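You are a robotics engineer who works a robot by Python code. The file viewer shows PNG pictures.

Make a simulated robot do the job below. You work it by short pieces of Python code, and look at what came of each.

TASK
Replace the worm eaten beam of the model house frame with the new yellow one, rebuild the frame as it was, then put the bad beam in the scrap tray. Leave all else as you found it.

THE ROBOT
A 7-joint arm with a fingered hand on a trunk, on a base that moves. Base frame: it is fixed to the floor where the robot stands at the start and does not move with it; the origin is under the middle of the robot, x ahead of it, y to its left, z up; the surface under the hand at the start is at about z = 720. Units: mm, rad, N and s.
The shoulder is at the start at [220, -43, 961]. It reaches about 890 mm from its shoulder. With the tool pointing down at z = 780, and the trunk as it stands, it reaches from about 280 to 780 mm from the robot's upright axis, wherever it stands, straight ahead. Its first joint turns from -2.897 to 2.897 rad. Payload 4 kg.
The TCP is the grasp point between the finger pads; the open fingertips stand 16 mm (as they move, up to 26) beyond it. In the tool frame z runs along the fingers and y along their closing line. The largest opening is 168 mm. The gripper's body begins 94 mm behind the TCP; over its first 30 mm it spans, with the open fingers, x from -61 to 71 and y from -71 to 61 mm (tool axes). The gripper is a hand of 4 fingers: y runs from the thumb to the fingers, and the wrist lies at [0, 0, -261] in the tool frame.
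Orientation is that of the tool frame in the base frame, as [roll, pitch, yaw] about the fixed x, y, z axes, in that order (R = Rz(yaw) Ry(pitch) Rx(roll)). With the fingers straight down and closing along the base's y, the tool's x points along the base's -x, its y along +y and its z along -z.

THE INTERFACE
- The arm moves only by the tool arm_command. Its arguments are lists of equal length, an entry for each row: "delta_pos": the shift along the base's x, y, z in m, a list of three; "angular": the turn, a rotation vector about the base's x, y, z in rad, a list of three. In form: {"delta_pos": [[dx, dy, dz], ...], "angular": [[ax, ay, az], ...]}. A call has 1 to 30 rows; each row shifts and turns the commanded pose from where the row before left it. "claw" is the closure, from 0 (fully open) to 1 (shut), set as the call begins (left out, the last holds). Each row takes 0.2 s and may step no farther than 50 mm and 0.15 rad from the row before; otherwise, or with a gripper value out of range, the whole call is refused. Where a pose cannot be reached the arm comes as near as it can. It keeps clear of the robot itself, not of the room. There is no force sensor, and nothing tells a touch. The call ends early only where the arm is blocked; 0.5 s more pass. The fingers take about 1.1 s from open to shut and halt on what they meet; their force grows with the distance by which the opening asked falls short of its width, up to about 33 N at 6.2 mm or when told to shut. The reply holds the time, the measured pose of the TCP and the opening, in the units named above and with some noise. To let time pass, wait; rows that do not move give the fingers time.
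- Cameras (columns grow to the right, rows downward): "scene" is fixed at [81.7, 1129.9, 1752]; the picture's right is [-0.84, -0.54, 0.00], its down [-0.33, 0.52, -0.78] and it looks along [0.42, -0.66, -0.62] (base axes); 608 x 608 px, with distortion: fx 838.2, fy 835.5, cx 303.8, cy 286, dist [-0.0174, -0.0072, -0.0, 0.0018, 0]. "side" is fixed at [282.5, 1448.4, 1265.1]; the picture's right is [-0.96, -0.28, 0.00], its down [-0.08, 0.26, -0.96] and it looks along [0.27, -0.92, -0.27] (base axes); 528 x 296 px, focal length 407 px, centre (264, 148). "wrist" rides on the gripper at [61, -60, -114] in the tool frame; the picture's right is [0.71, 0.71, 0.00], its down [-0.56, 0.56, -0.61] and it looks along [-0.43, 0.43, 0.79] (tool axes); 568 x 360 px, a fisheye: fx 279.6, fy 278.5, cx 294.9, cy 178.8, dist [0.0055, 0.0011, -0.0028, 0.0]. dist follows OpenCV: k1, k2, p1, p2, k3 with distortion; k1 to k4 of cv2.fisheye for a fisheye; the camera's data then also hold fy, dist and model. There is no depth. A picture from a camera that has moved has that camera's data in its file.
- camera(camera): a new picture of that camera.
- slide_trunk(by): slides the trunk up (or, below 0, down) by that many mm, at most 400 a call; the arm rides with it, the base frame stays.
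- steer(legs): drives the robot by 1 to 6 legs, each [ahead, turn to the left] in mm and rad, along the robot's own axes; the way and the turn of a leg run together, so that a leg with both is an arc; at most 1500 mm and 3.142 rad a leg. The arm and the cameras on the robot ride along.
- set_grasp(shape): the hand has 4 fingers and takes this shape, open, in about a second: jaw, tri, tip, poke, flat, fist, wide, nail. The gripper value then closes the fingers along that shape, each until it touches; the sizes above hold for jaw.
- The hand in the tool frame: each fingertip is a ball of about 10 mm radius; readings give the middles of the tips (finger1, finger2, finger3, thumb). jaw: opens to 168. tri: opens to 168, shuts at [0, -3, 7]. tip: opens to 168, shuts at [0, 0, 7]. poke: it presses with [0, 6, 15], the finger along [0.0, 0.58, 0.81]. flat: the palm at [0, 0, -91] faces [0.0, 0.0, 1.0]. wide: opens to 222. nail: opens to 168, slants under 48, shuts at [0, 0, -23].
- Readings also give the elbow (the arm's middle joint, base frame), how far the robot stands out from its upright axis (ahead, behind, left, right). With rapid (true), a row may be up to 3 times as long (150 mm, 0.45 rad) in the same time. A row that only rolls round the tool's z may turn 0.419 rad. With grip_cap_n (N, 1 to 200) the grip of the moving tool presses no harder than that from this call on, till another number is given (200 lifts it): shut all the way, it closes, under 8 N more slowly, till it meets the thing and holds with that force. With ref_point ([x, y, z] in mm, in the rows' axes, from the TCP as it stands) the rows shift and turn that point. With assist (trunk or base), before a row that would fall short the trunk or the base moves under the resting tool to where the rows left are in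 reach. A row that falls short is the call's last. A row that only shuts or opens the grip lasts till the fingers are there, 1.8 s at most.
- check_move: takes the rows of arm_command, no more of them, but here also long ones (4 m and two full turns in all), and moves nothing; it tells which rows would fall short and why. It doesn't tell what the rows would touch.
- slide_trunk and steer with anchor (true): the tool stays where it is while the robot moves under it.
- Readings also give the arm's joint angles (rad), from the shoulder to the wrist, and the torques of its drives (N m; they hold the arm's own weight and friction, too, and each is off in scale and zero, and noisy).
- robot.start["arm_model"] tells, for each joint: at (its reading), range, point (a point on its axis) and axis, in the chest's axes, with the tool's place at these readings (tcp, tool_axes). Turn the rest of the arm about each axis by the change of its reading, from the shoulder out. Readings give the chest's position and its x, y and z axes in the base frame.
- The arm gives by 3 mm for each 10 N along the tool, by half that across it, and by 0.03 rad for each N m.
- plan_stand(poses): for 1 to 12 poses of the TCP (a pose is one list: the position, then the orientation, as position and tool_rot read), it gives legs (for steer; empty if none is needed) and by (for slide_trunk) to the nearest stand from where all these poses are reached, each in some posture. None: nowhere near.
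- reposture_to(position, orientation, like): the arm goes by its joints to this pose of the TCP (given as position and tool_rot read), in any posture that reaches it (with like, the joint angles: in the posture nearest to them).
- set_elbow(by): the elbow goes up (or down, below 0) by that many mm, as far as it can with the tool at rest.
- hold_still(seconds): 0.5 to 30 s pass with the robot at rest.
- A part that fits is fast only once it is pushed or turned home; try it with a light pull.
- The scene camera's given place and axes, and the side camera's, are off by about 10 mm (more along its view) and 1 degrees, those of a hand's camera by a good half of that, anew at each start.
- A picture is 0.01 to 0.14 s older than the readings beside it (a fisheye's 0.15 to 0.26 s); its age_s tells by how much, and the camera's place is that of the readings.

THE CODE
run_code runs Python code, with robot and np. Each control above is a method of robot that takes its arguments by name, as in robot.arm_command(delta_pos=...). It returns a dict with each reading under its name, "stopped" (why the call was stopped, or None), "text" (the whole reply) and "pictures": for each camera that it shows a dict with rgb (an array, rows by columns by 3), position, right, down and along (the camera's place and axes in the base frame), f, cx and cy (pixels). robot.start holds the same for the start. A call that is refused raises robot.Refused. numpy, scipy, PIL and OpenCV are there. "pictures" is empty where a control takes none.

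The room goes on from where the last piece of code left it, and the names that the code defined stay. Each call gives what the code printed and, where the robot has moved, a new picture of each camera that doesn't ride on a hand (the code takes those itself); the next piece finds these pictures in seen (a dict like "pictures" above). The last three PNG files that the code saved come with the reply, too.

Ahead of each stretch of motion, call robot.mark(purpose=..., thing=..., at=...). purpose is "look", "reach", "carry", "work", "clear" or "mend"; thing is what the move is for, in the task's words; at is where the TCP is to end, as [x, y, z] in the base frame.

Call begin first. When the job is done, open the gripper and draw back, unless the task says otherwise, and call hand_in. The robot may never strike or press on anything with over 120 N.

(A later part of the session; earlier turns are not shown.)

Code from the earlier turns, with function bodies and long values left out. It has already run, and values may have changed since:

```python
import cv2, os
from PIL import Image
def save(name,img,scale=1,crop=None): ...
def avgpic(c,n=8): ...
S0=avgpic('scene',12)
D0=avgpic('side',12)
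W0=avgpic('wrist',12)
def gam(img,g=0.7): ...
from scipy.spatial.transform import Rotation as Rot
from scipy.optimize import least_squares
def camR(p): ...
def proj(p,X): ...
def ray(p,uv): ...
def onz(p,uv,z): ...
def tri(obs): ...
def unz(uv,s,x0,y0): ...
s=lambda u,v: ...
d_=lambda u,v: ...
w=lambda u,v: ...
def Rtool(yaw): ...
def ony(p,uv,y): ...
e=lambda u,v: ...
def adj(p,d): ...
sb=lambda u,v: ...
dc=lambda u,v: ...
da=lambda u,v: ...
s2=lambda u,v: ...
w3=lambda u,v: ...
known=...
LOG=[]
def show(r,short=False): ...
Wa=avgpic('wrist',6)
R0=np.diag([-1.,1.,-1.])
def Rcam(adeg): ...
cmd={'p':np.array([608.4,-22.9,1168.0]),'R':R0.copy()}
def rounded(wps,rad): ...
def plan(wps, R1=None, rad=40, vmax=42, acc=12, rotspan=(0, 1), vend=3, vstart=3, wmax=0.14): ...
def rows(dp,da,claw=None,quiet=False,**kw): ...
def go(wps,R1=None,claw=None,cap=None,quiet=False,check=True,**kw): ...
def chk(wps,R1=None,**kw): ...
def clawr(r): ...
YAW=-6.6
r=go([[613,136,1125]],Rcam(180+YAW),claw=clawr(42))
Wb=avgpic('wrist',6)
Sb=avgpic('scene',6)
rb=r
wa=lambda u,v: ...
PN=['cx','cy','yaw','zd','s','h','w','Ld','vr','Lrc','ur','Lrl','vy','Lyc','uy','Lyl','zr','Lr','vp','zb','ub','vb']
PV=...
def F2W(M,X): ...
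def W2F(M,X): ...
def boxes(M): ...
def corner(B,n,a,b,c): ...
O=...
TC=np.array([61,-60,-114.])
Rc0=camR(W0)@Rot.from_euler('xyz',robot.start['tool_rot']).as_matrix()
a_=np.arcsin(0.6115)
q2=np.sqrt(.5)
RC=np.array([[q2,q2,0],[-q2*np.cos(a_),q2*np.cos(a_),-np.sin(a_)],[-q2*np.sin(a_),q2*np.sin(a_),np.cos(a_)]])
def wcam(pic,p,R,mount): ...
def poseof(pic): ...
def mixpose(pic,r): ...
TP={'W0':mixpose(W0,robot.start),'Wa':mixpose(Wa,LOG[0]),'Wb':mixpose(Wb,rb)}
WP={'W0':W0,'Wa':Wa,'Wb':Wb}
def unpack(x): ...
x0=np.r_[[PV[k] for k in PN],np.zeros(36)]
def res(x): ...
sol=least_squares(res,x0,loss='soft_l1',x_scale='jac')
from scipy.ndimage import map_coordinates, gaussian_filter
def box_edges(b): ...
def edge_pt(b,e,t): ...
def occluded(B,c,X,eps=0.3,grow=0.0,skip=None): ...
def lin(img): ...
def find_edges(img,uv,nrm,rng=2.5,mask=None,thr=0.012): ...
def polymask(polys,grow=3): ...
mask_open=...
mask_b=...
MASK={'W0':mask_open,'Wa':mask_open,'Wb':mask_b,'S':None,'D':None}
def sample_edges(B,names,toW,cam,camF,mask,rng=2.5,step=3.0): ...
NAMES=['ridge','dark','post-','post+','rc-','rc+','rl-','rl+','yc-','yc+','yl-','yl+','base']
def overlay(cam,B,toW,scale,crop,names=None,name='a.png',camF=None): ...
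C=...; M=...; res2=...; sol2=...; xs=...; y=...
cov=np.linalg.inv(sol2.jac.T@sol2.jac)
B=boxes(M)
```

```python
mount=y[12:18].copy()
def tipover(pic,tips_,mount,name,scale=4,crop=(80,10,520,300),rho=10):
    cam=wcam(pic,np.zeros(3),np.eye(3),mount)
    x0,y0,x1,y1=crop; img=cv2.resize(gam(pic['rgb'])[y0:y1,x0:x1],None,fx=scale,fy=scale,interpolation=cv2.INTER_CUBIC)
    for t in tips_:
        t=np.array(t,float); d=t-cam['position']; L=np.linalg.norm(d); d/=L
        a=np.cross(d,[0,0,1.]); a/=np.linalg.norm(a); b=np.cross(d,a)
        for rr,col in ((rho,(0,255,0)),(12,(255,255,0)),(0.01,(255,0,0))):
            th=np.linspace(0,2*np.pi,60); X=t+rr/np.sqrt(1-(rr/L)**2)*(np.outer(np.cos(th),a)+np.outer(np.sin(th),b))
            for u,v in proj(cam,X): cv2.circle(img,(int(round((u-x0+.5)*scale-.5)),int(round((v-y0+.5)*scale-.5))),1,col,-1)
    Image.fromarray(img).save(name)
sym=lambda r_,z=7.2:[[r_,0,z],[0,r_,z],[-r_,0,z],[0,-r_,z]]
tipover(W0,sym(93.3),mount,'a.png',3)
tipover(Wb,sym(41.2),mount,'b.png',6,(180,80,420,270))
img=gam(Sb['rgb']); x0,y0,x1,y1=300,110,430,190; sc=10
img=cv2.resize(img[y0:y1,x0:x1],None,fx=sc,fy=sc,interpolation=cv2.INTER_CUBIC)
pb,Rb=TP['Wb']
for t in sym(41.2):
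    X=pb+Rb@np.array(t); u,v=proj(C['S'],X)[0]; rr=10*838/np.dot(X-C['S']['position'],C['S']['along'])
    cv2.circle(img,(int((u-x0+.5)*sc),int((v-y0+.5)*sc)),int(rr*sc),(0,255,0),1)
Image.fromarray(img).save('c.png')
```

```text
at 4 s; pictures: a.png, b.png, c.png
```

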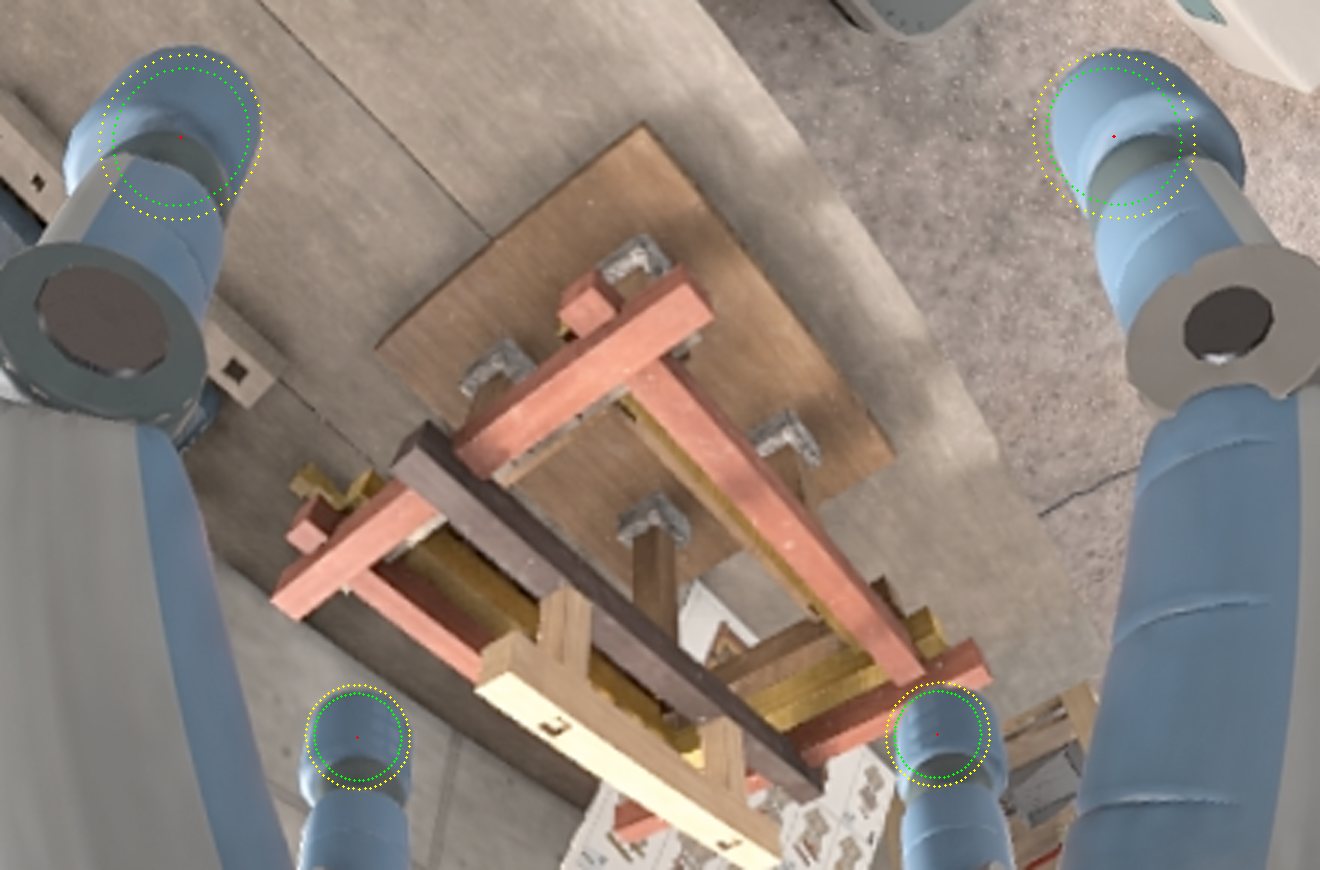

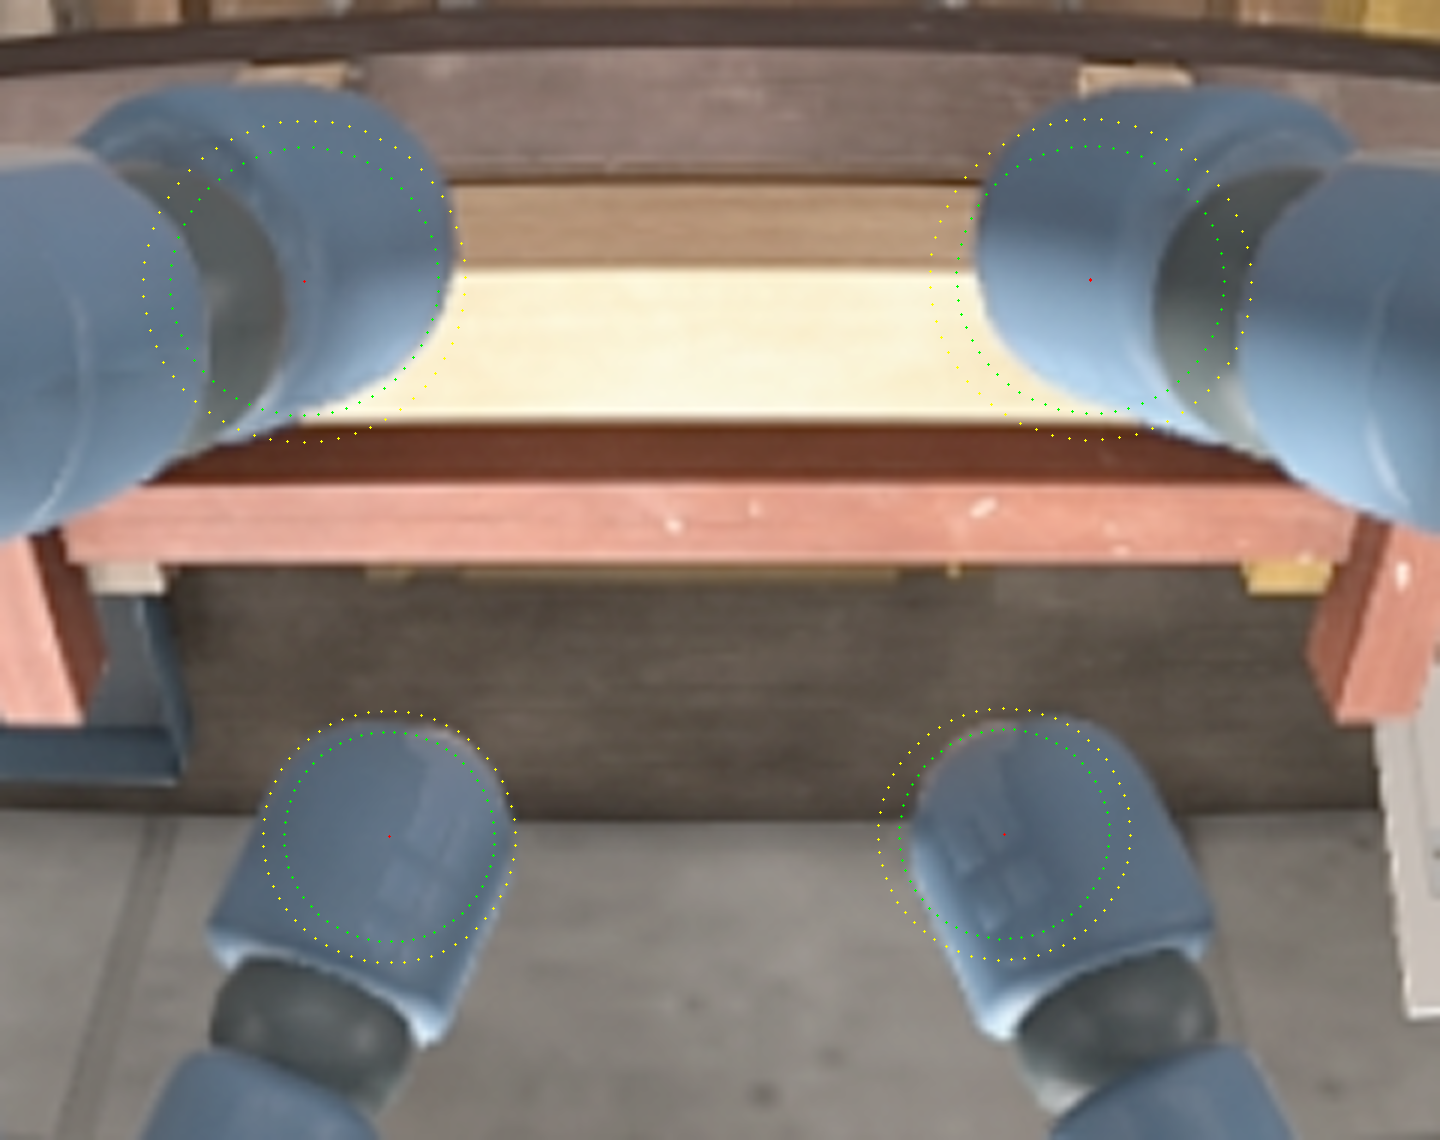

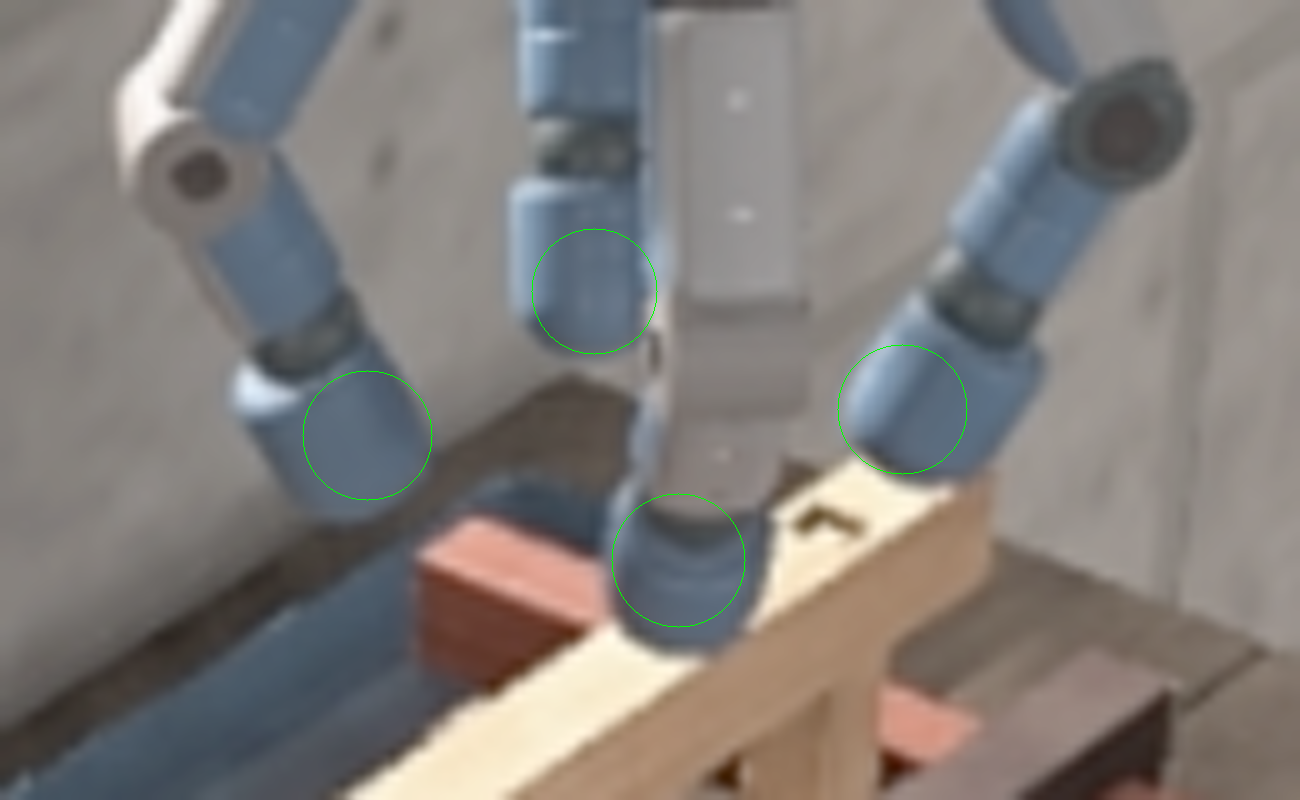

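```python
def tip_sil(pic,tips_,mount,r_):
    cam=wcam(pic,np.zeros(3),np.eye(3),mount); out=[]
    for i,t in enumerate(tips_):
        t=np.array(t,float); rad=np.r_[t[:2]/np.linalg.norm(t[:2]),0]
        ax=np.array([0,0,1.])+rad*(-0.55 if r_<60 else 0.3)
        d=t-cam['position']; L=np.linalg.norm(d); d/=L
        a=ax-d*(ax@d); a/=np.linalg.norm(a); b=np.cross(d,a)
        th=np.radians(np.linspace(-75,75,21)); dirs=np.outer(np.cos(th),a)+np.outer(np.sin(th),b)
        uv=proj(cam,t+11.3*dirs); n=uv-proj(cam,t); n/=np.linalg.norm(n,axis=1)[:,None]
        im=pic['rgb'].astype(float); bl=np.clip((im[...,2]-im[...,0])/(im.sum(-1)+30)*1500+100,0,255)
        off,ok,st=find_edges(np.repeat(bl[...,None],3,2).astype(np.uint8),uv,n,7)
        off2,ok2,st=find_edges(pic['rgb'],uv+off[:,None]*n,n,1.5)
        out.append((i,(uv+(off+off2)[:,None]*n)[ok&ok2]))
    return out
TS=[(W0,93.3,tip_sil(W0,sym(93.3),mount,93.3)),(Wa,93.3,tip_sil(Wa,sym(93.3),mount,93.3)),(Wb,41.2,tip_sil(Wb,sym(41.2),mount,41.2))]
def tipres(mount,tp):
    r=[]
    for pic,r_,sil in TS:
        cam=wcam(pic,np.zeros(3),np.eye(3),mount); k=0 if r_>60 else 2
        T=sym(r_+tp[1+k],7.2+tp[2+k])
        for i,uv in sil:
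            d=ray(cam,uv); v=np.array(T[i])-cam['position']
            r.append((np.linalg.norm(np.cross(d,v),axis=1)-tp[0])/0.5)
    return np.concatenate(r+[(tp[:1]-11)/1,tp[1:]/1.5])
s_=least_squares(lambda x:np.r_[tipres(x[:6],x[6:]),x[:3]/8,x[3:6]/0.007],np.r_[mount,11,0,0,0,0],loss='soft_l1',x_scale='jac')
with np.printoptions(precision=4): print('tips only',s_.x,s_.cost,len(s_.fun))
NOM=dict(s=12,h=22,w=18,Ld=160,vr=135,Lrc=130,ur=90,Lrl=160,vy=120,Lyc=115,uy=75,Lyl=145,Lr=95,vp=60)
def res3(x):
    M_=dict(zip(PN,x)); n=len(xs)
    return np.r_[res2(x[:n]),tipres(x[len(PN)+12:len(PN)+18],x[n:]),[(M_[k]-v)/0.3 for k,v in NOM.items()]]
s3=least_squares(res3,np.r_[xs,s_.x[6:]],loss='soft_l1',x_scale='jac')
M,C,y=unpack(s3.x[:len(xs)]); print(s3.cost,{k:float(round(v,2)) for k,v in M.items()})
with np.printoptions(precision=4): print(y.reshape(-1,6),s3.x[len(xs):])
mount=y[12:18].copy()
pb=TP['Wb'][0]+y[30:33]; print('hand now in frame coords',W2F(M,pb),'cmd',W2F(M,cmd['p']))
tipover(Wb,sym(41.2),mount,'b.png',6,(180,80,420,270))
```

```text
tips only [-5.5473  1.3206 15.5405 -0.0033  0.0047  0.0012 11.7174 -2.2592 -1.0276  1.3799  0.6517] 27.238361377610552 244
Traceback (most recent call last):
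  File "code13", line 32, in <module>
    s3=least_squares(res3,np.r_[xs,s_.x[6:]],loss='soft_l1',x_scale='jac')
  File "code13", line 31, in res3
    return np.r_[res2(x[:n]),tipres(x[len(PN)+12:len(PN)+18],x[n:]),[(M_[k]-v)/0.3 for k,v in NOM.items()]]
                 ~~~~^^^^^^^
  File "code11", line 92, in res2
    r.append((x[:len(PN)]-x0[:len(PN)])/20)
                          ~~^^^^^^^^^^
TypeError: 'int' object is not subscriptable
at 4 s; pictures: none, as the robot has not moved
```

```python
x0=np.r_[[PV[k] for k in PN],np.zeros(36)]
s3=least_squares(res3,np.r_[xs,s_.x[6:]],loss='soft_l1',x_scale='jac')
M,C,y=unpack(s3.x[:len(xs)]); print(s3.cost,{k:float(round(v,2)) for k,v in M.items()})
with np.printoptions(precision=4): print(y.reshape(-1,6),s3.x[len(xs):])
mount=y[12:18].copy()
pb=TP['Wb'][0]+y[30:33]; print('hand now in frame coords',W2F(M,pb),'cmd',W2F(M,cmd['p']))
tipover(Wb,sym(41.2),mount,'b.png',6,(180,80,420,270))
```

```text
490.86249300706356 {'cx': 614.91, 'cy': 136.32, 'yaw': -6.64, 'zd': 1000.15, 's': 11.99, 'h': 21.66, 'w': 17.86, 'Ld': 159.73, 'vr': 134.96, 'Lrc': 129.76, 'ur': 89.94, 'Lrl': 159.78, 'vy': 120.0, 'Lyc': 114.88, 'uy': 75.0, 'Lyl': 144.69, 'zr': 1072.0, 'Lr': 95.12, 'vp': 59.95, 'zb': 747.36, 'ub': 123.66, 'vb': 159.9}
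[[ 2.914   9.7269  0.4306 -0.0016  0.0066  0.0025]
 [ 1.5846  5.9813 -0.1695 -0.0004  0.0101 -0.0112]
 [-3.3408 -0.9357 10.3866 -0.0017  0.0057  0.0012]
 [-0.1339 -0.2665 -0.3591  0.      0.0003  0.0014]
 [-1.937   0.0148  0.0314  0.001   0.001   0.0005]
 [ 0.4222  0.6441  0.4493 -0.005   0.0047 -0.0026]] [12.1581  1.5886 -1.4776  3.0896  0.1746]
hand now in frame coords [[  -2.    -0.2 1123.9]] cmd [[  -1.9   -0.5 1125. ]]
at 4 s; pictures: b.png
```

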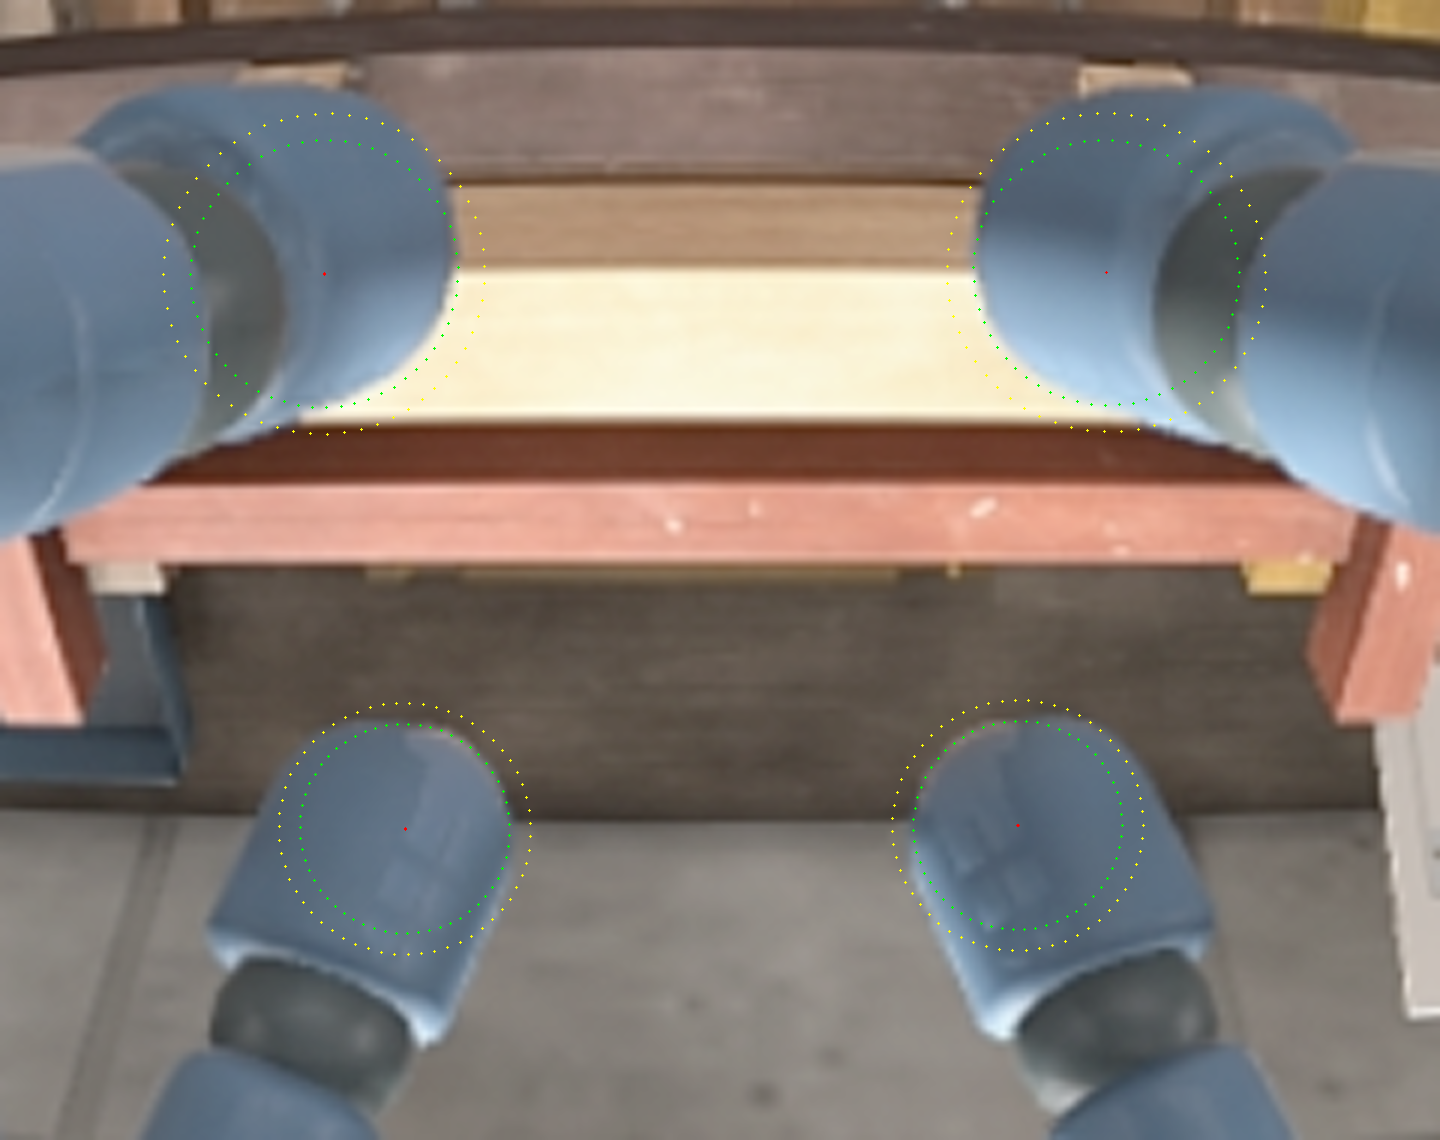

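```python
YAW=M['yaw']
def FW(u,v,z): return F2W(M,[u,v,z])[0]
RF=Rot.from_euler('z',np.radians(YAW)).as_matrix()
robot.mark(purpose='reach',thing='dark top beam with its posts and ridge',at=FW(0,0,999.5).tolist())
r=go([FW(0,0,1100),FW(0,0,999.5)],Rcam(180+YAW),vmax=30,acc=10)
Wc=avgpic('wrist',4); Sc=avgpic('scene',4); Dc=avgpic('side',4); rc=r
save('a.png',gam(Wc['rgb']),3)
save('b.png',gam(Sc['rgb']),5,(230,100,490,320))
save('c.png',gam(Dc['rgb']),8,(215,50,335,160))
```

```text
t 5.8 pos [614.6, 137.4, 998.9] rot [-3.139, 0.001, 2.242] open 63.7 stopped None
  tips [[41.1, 0.1, 7.2], [1.0, 40.6, 6.5], [-40.8, 0.0, 7.5], [-0.6, -41.9, 7.8]]
  q [-0.206, -0.206, -0.222, 2.073, 0.01, 1.293, -0.269] elbow [349.4, 24.4, 1306.3] chest [151.4, -0.4, 1042.0]
  tau [-0.41, 0.05, -5.56, -6.44, -0.09, 0.04, 0.06]
  rows 7 cmd [614.9 136.3 999.5] perr [-0.3  1.1 -0.6] rerr mrad [-2.4  1.4  1.6]
at 6 s; pictures: scene, side, a.png, b.png, c.png
```

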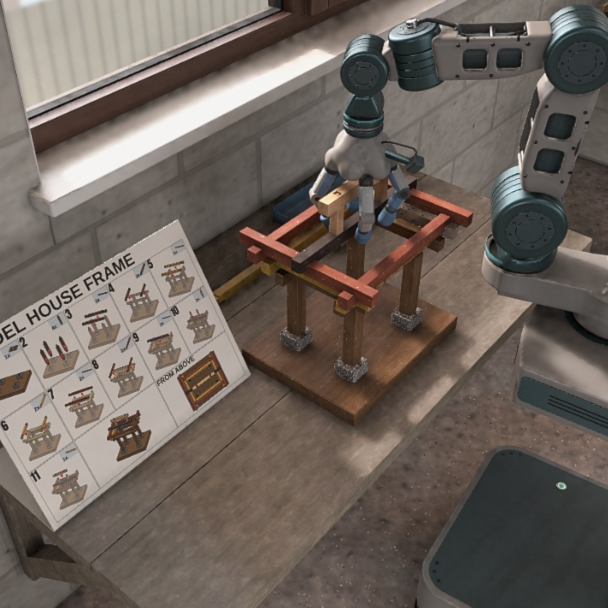

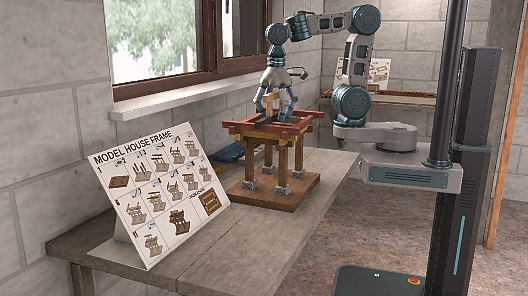

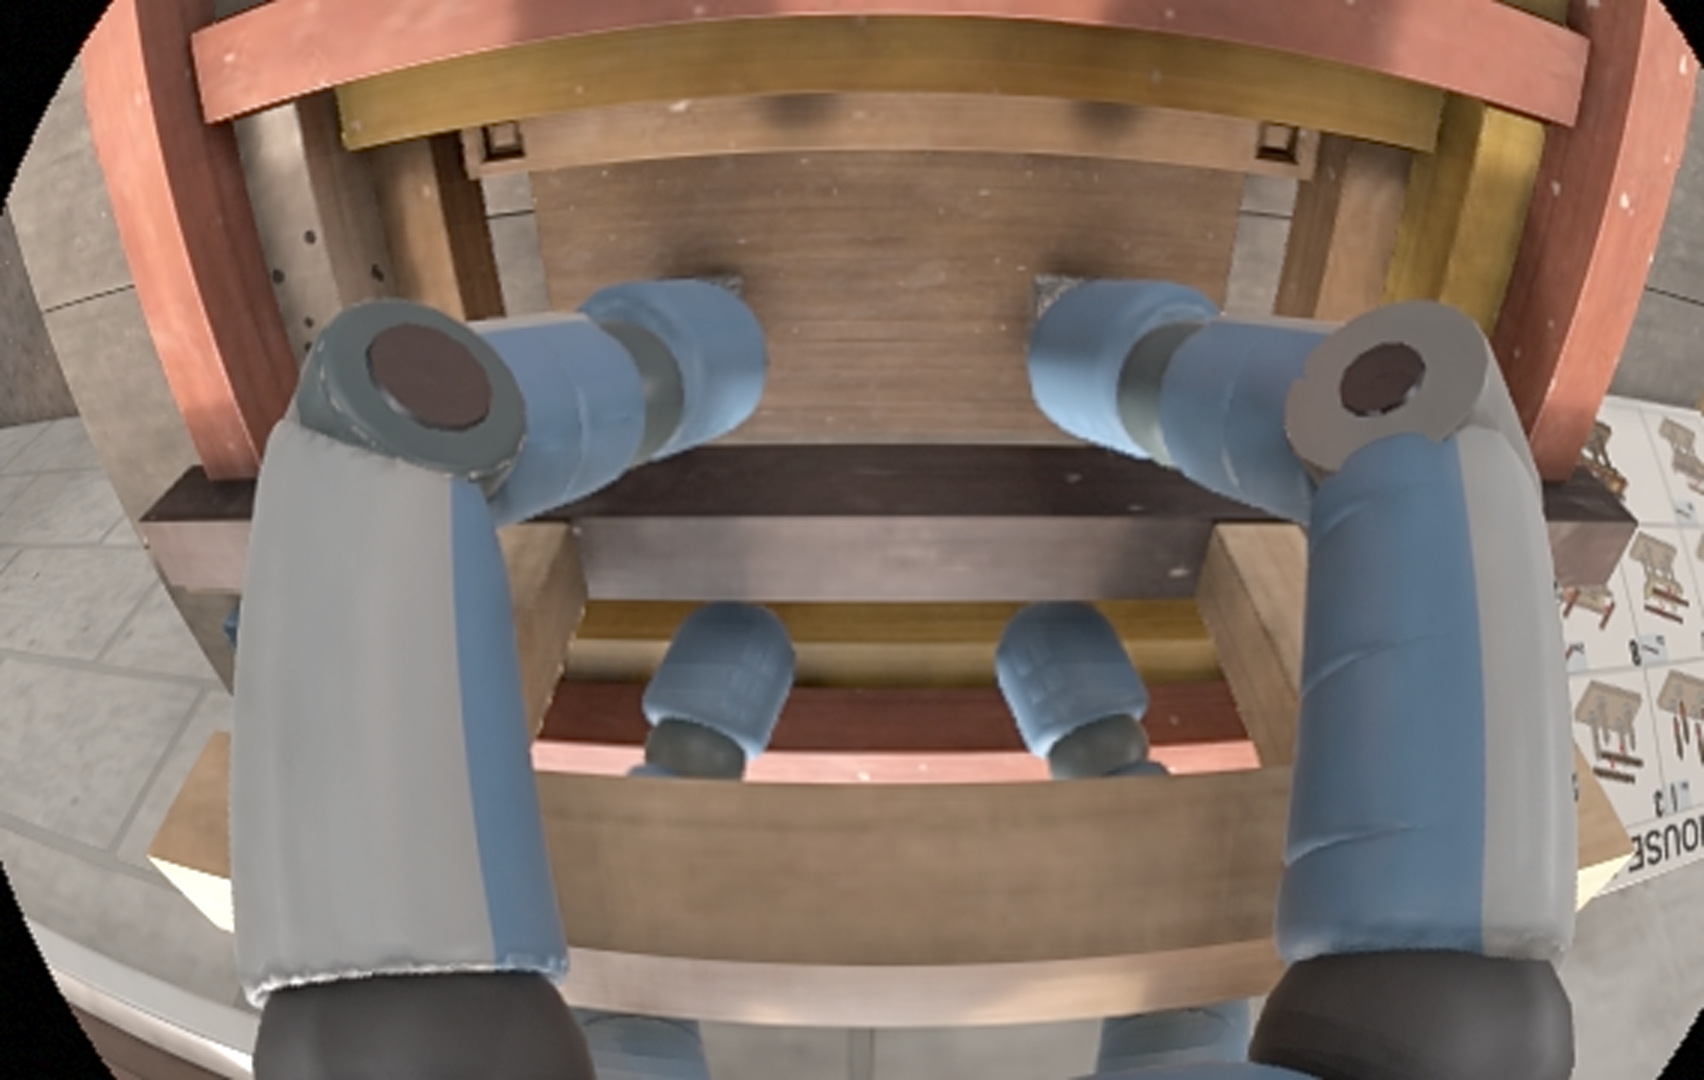

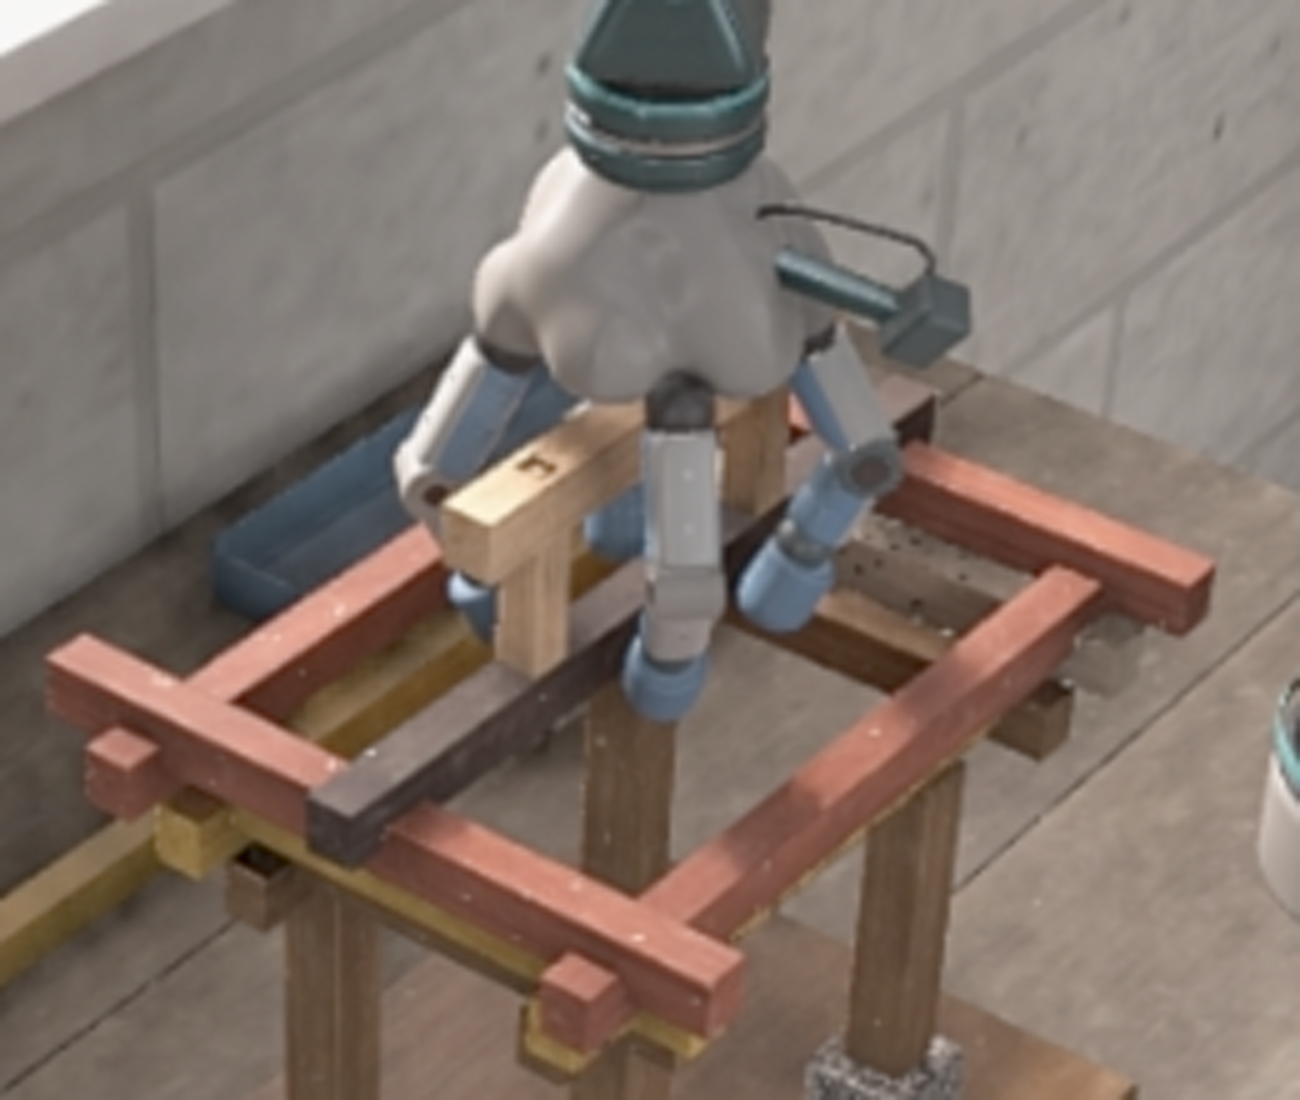

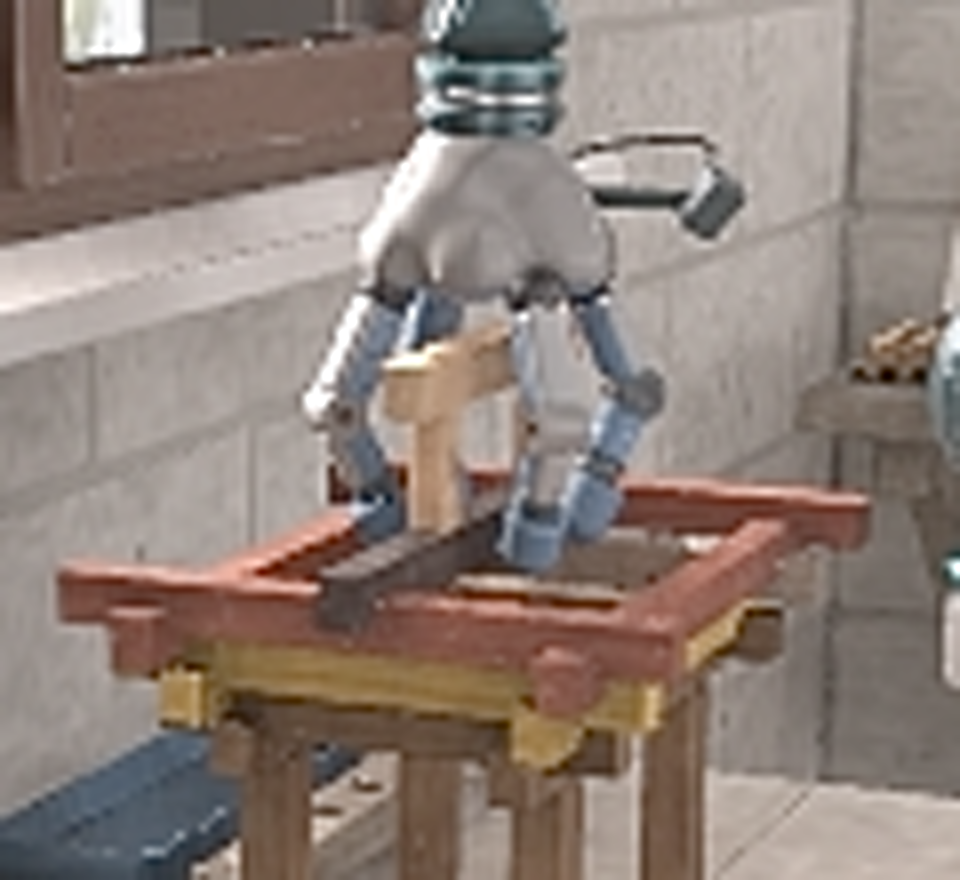

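```python
M.update(NOM); M['zd']=1000.3; M['zr']=1072.3
BF=boxes(M)
zl=lambda k:M['zd']-12*k
for n,g in (('-',-1),('+',1)):
    BF['bc'+n]=(-100,100,g*105-9,g*105+9,zl(5)-22,zl(5))
    BF['bl'+n]=(g*60-9,g*60+9,-130,130,zl(6)-22,zl(6))
present=[n for n in BF]
def pose_apply(p,R,d): return p+RF@d[:3], Rot.from_rotvec(RF@d[3:6]).as_matrix()@R
def locate(pic,p,R,mask,names=None,B=None,rngs=(4,2.5,1.5),prior=(2,0.008),verbose=True,draw=None):
    B={n:BF[n] for n in present} if B is None else B
    names=[n for n in B if n not in('base',)] if names is None else names
    d=np.zeros(6); toW=lambda X:F2W(M,X)
    for rng in rngs:
        cam=wcam(pic,*pose_apply(p,R,d),mount)
        E=sample_edges(B,names,toW,cam,W2F(M,cam['position'])[0],mask,rng)
        X=toW(np.vstack([edge_pt(B[n],e,t) for n,e,t,uv,nr,wt in E])); uv=np.vstack([q[3] for q in E]); nr=np.vstack([q[4] for q in E])
        wt=np.concatenate([q[5]/max(1,len(q[5])/4)**0.35 for q in E])
        f=lambda d:np.r_[((proj(wcam(pic,*pose_apply(p,R,d),mount),X)-uv)*nr).sum(1)*wt/0.35,d[:3]/prior[0],d[3:]/prior[1]]
        so=least_squares(f,d,loss='cauchy',x_scale=[1,1,1,.005,.005,.005]); d=so.x
    p2,R2=pose_apply(p,R,d); sd=np.sqrt(np.diag(np.linalg.inv(so.jac.T@so.jac)))
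    if verbose: print('hand in frame',W2F(M,p2)[0],'off cmd: mm',d[:3],'mrad',d[3:]*1000,'sd',sd*[1,1,1,1e3,1e3,1e3],'n',len(uv),'cost',round(so.cost/len(uv),2))
    if draw:
        cam=wcam(pic,p2,R2,mount); overlay(cam,B,toW,3,(0,0,568,360),names,draw,W2F(M,cam['position'])[0])
    return p2,R2,d
pc,Rc_,d=locate(Wc,cmd['p'],cmd['R'],mask_b,draw='a.png')
_=locate(Wb,rb['cmd_p'],rb['cmd_R'],mask_b)
print(poseof(Wc)[0],Rot.from_matrix(poseof(Wc)[1]@cmd['R'].T).as_rotvec()*1000)
```

```text
hand in frame [  -1.     0.8 1001. ] off cmd: mm [-1.   0.8  1.5] mrad [-4.9  1.9  1.6] sd [0.  0.1 0.  0.4 0.4 0.4] n 1137 cost 0.09
hand in frame [  -1.9   -1.1 1124.1] off cmd: mm [-0.1 -0.5 -0.9] mrad [-6.4  3.1 -1.4] sd [0.1 0.3 0.1 1.6 0.6 0.6] n 954 cost 0.06
[615.4 137.3 998.6] [-4.3 -1.9  2.7]
at 6 s; pictures: a.png
```

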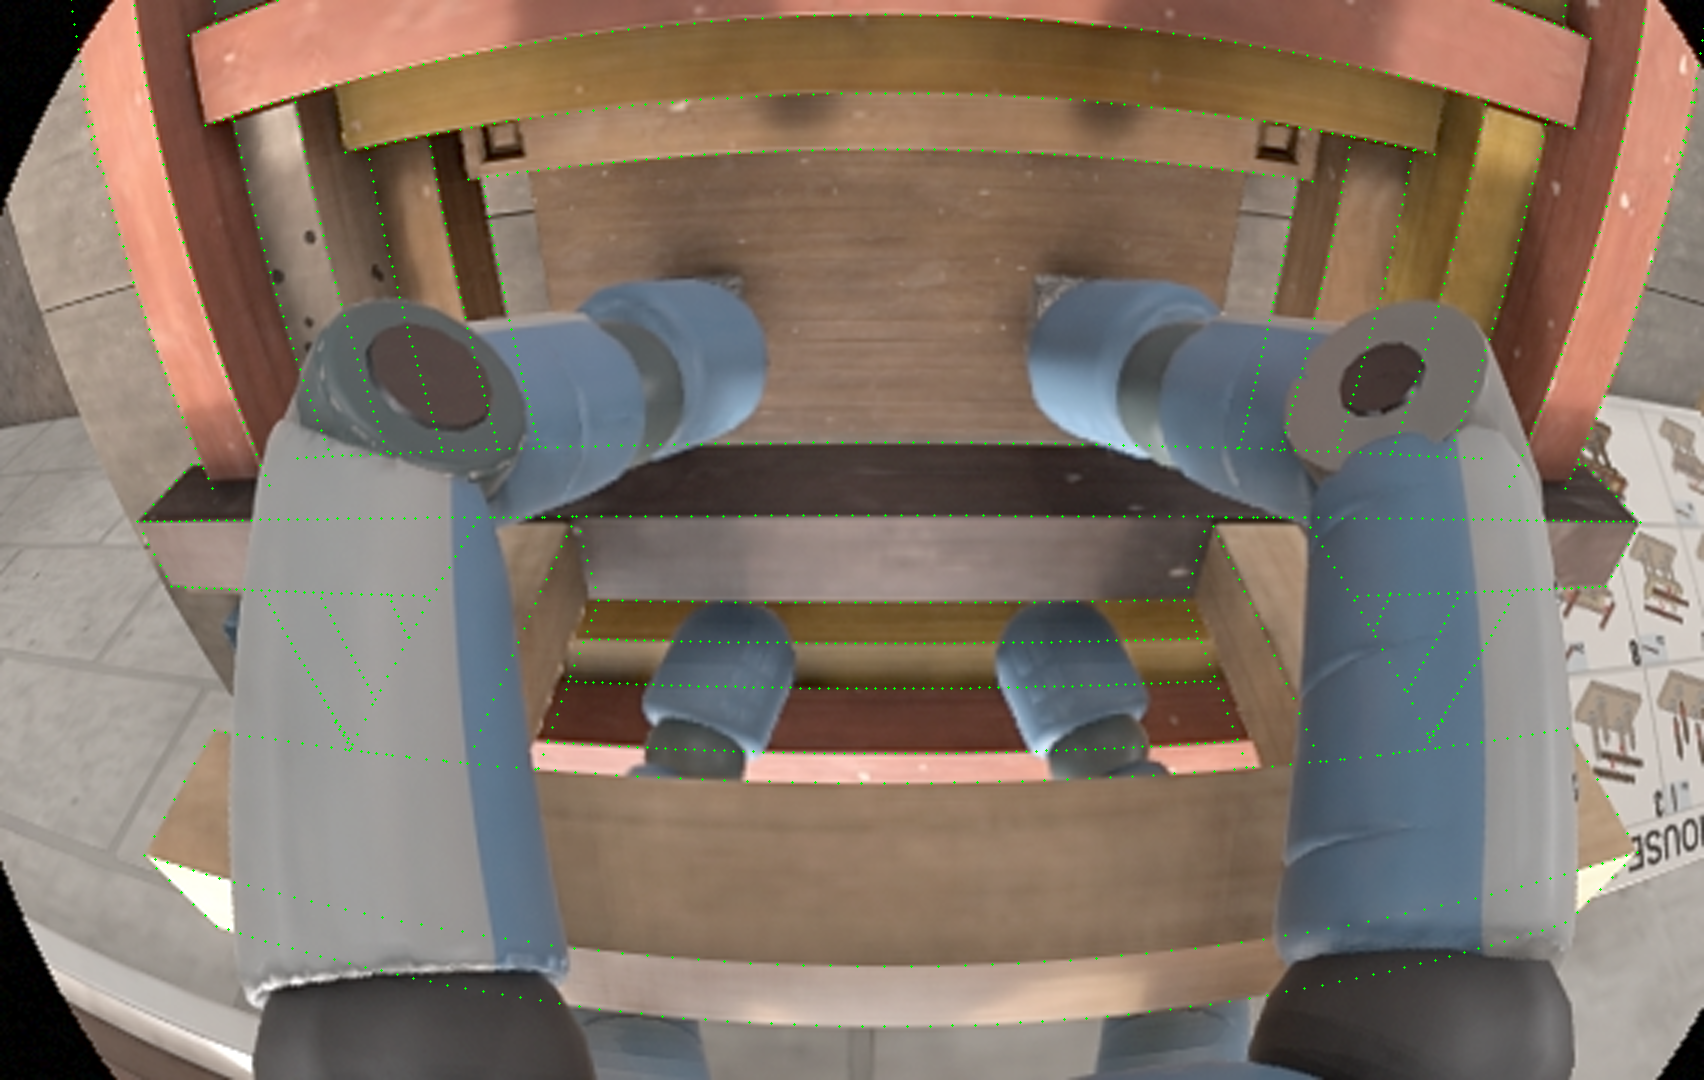

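```python
Wc2=avgpic('wrist',2); print(Wc2['age_s'])
_=locate(Wc2,cmd['p'],cmd['R'],mask_b)
r=rows([RF@[0.8,0,-1.0]]+[[0,0,0]]*3,[[0,0,0]]*4,claw=1.0,grip_cap_n=14)
Wd=avgpic('wrist',4); Sd=avgpic('scene',4); rd=r
save('a.png',gam(Wd['rgb']),3)
save('b.png',gam(Sd['rgb']),5,(230,100,490,320))
```

```text
0.207
hand in frame [  -1.     0.8 1001. ] off cmd: mm [-1.   0.8  1.5] mrad [-4.8  1.9  1.6] sd [0.  0.1 0.  0.4 0.4 0.4] n 1134 cost 0.09
t 7.1 pos [614.5, 136.7, 996.8] rot [-3.136, 0.001, 2.24] open 33.2 stopped None
  tips [[27.4, -0.1, 7.3], [0.8, 27.6, 6.7], [-27.1, 0.1, 6.3], [0.1, -26.7, 6.8]]
  q [-0.204, -0.206, -0.22, 2.077, 0.009, 1.288, -0.271] elbow [353.6, 23.3, 1307.3] chest [151.3, -0.4, 1042.0]
  tau [-0.08, -0.19, -5.45, -6.54, 0.01, 0.0, 0.02]
  rows 4 cmd [615.7 136.2 998.5] perr [-1.2  0.5 -1.7] rerr mrad [-4.3  3.8 -0.4]
at 7 s; pictures: scene, side, a.png, b.png
```

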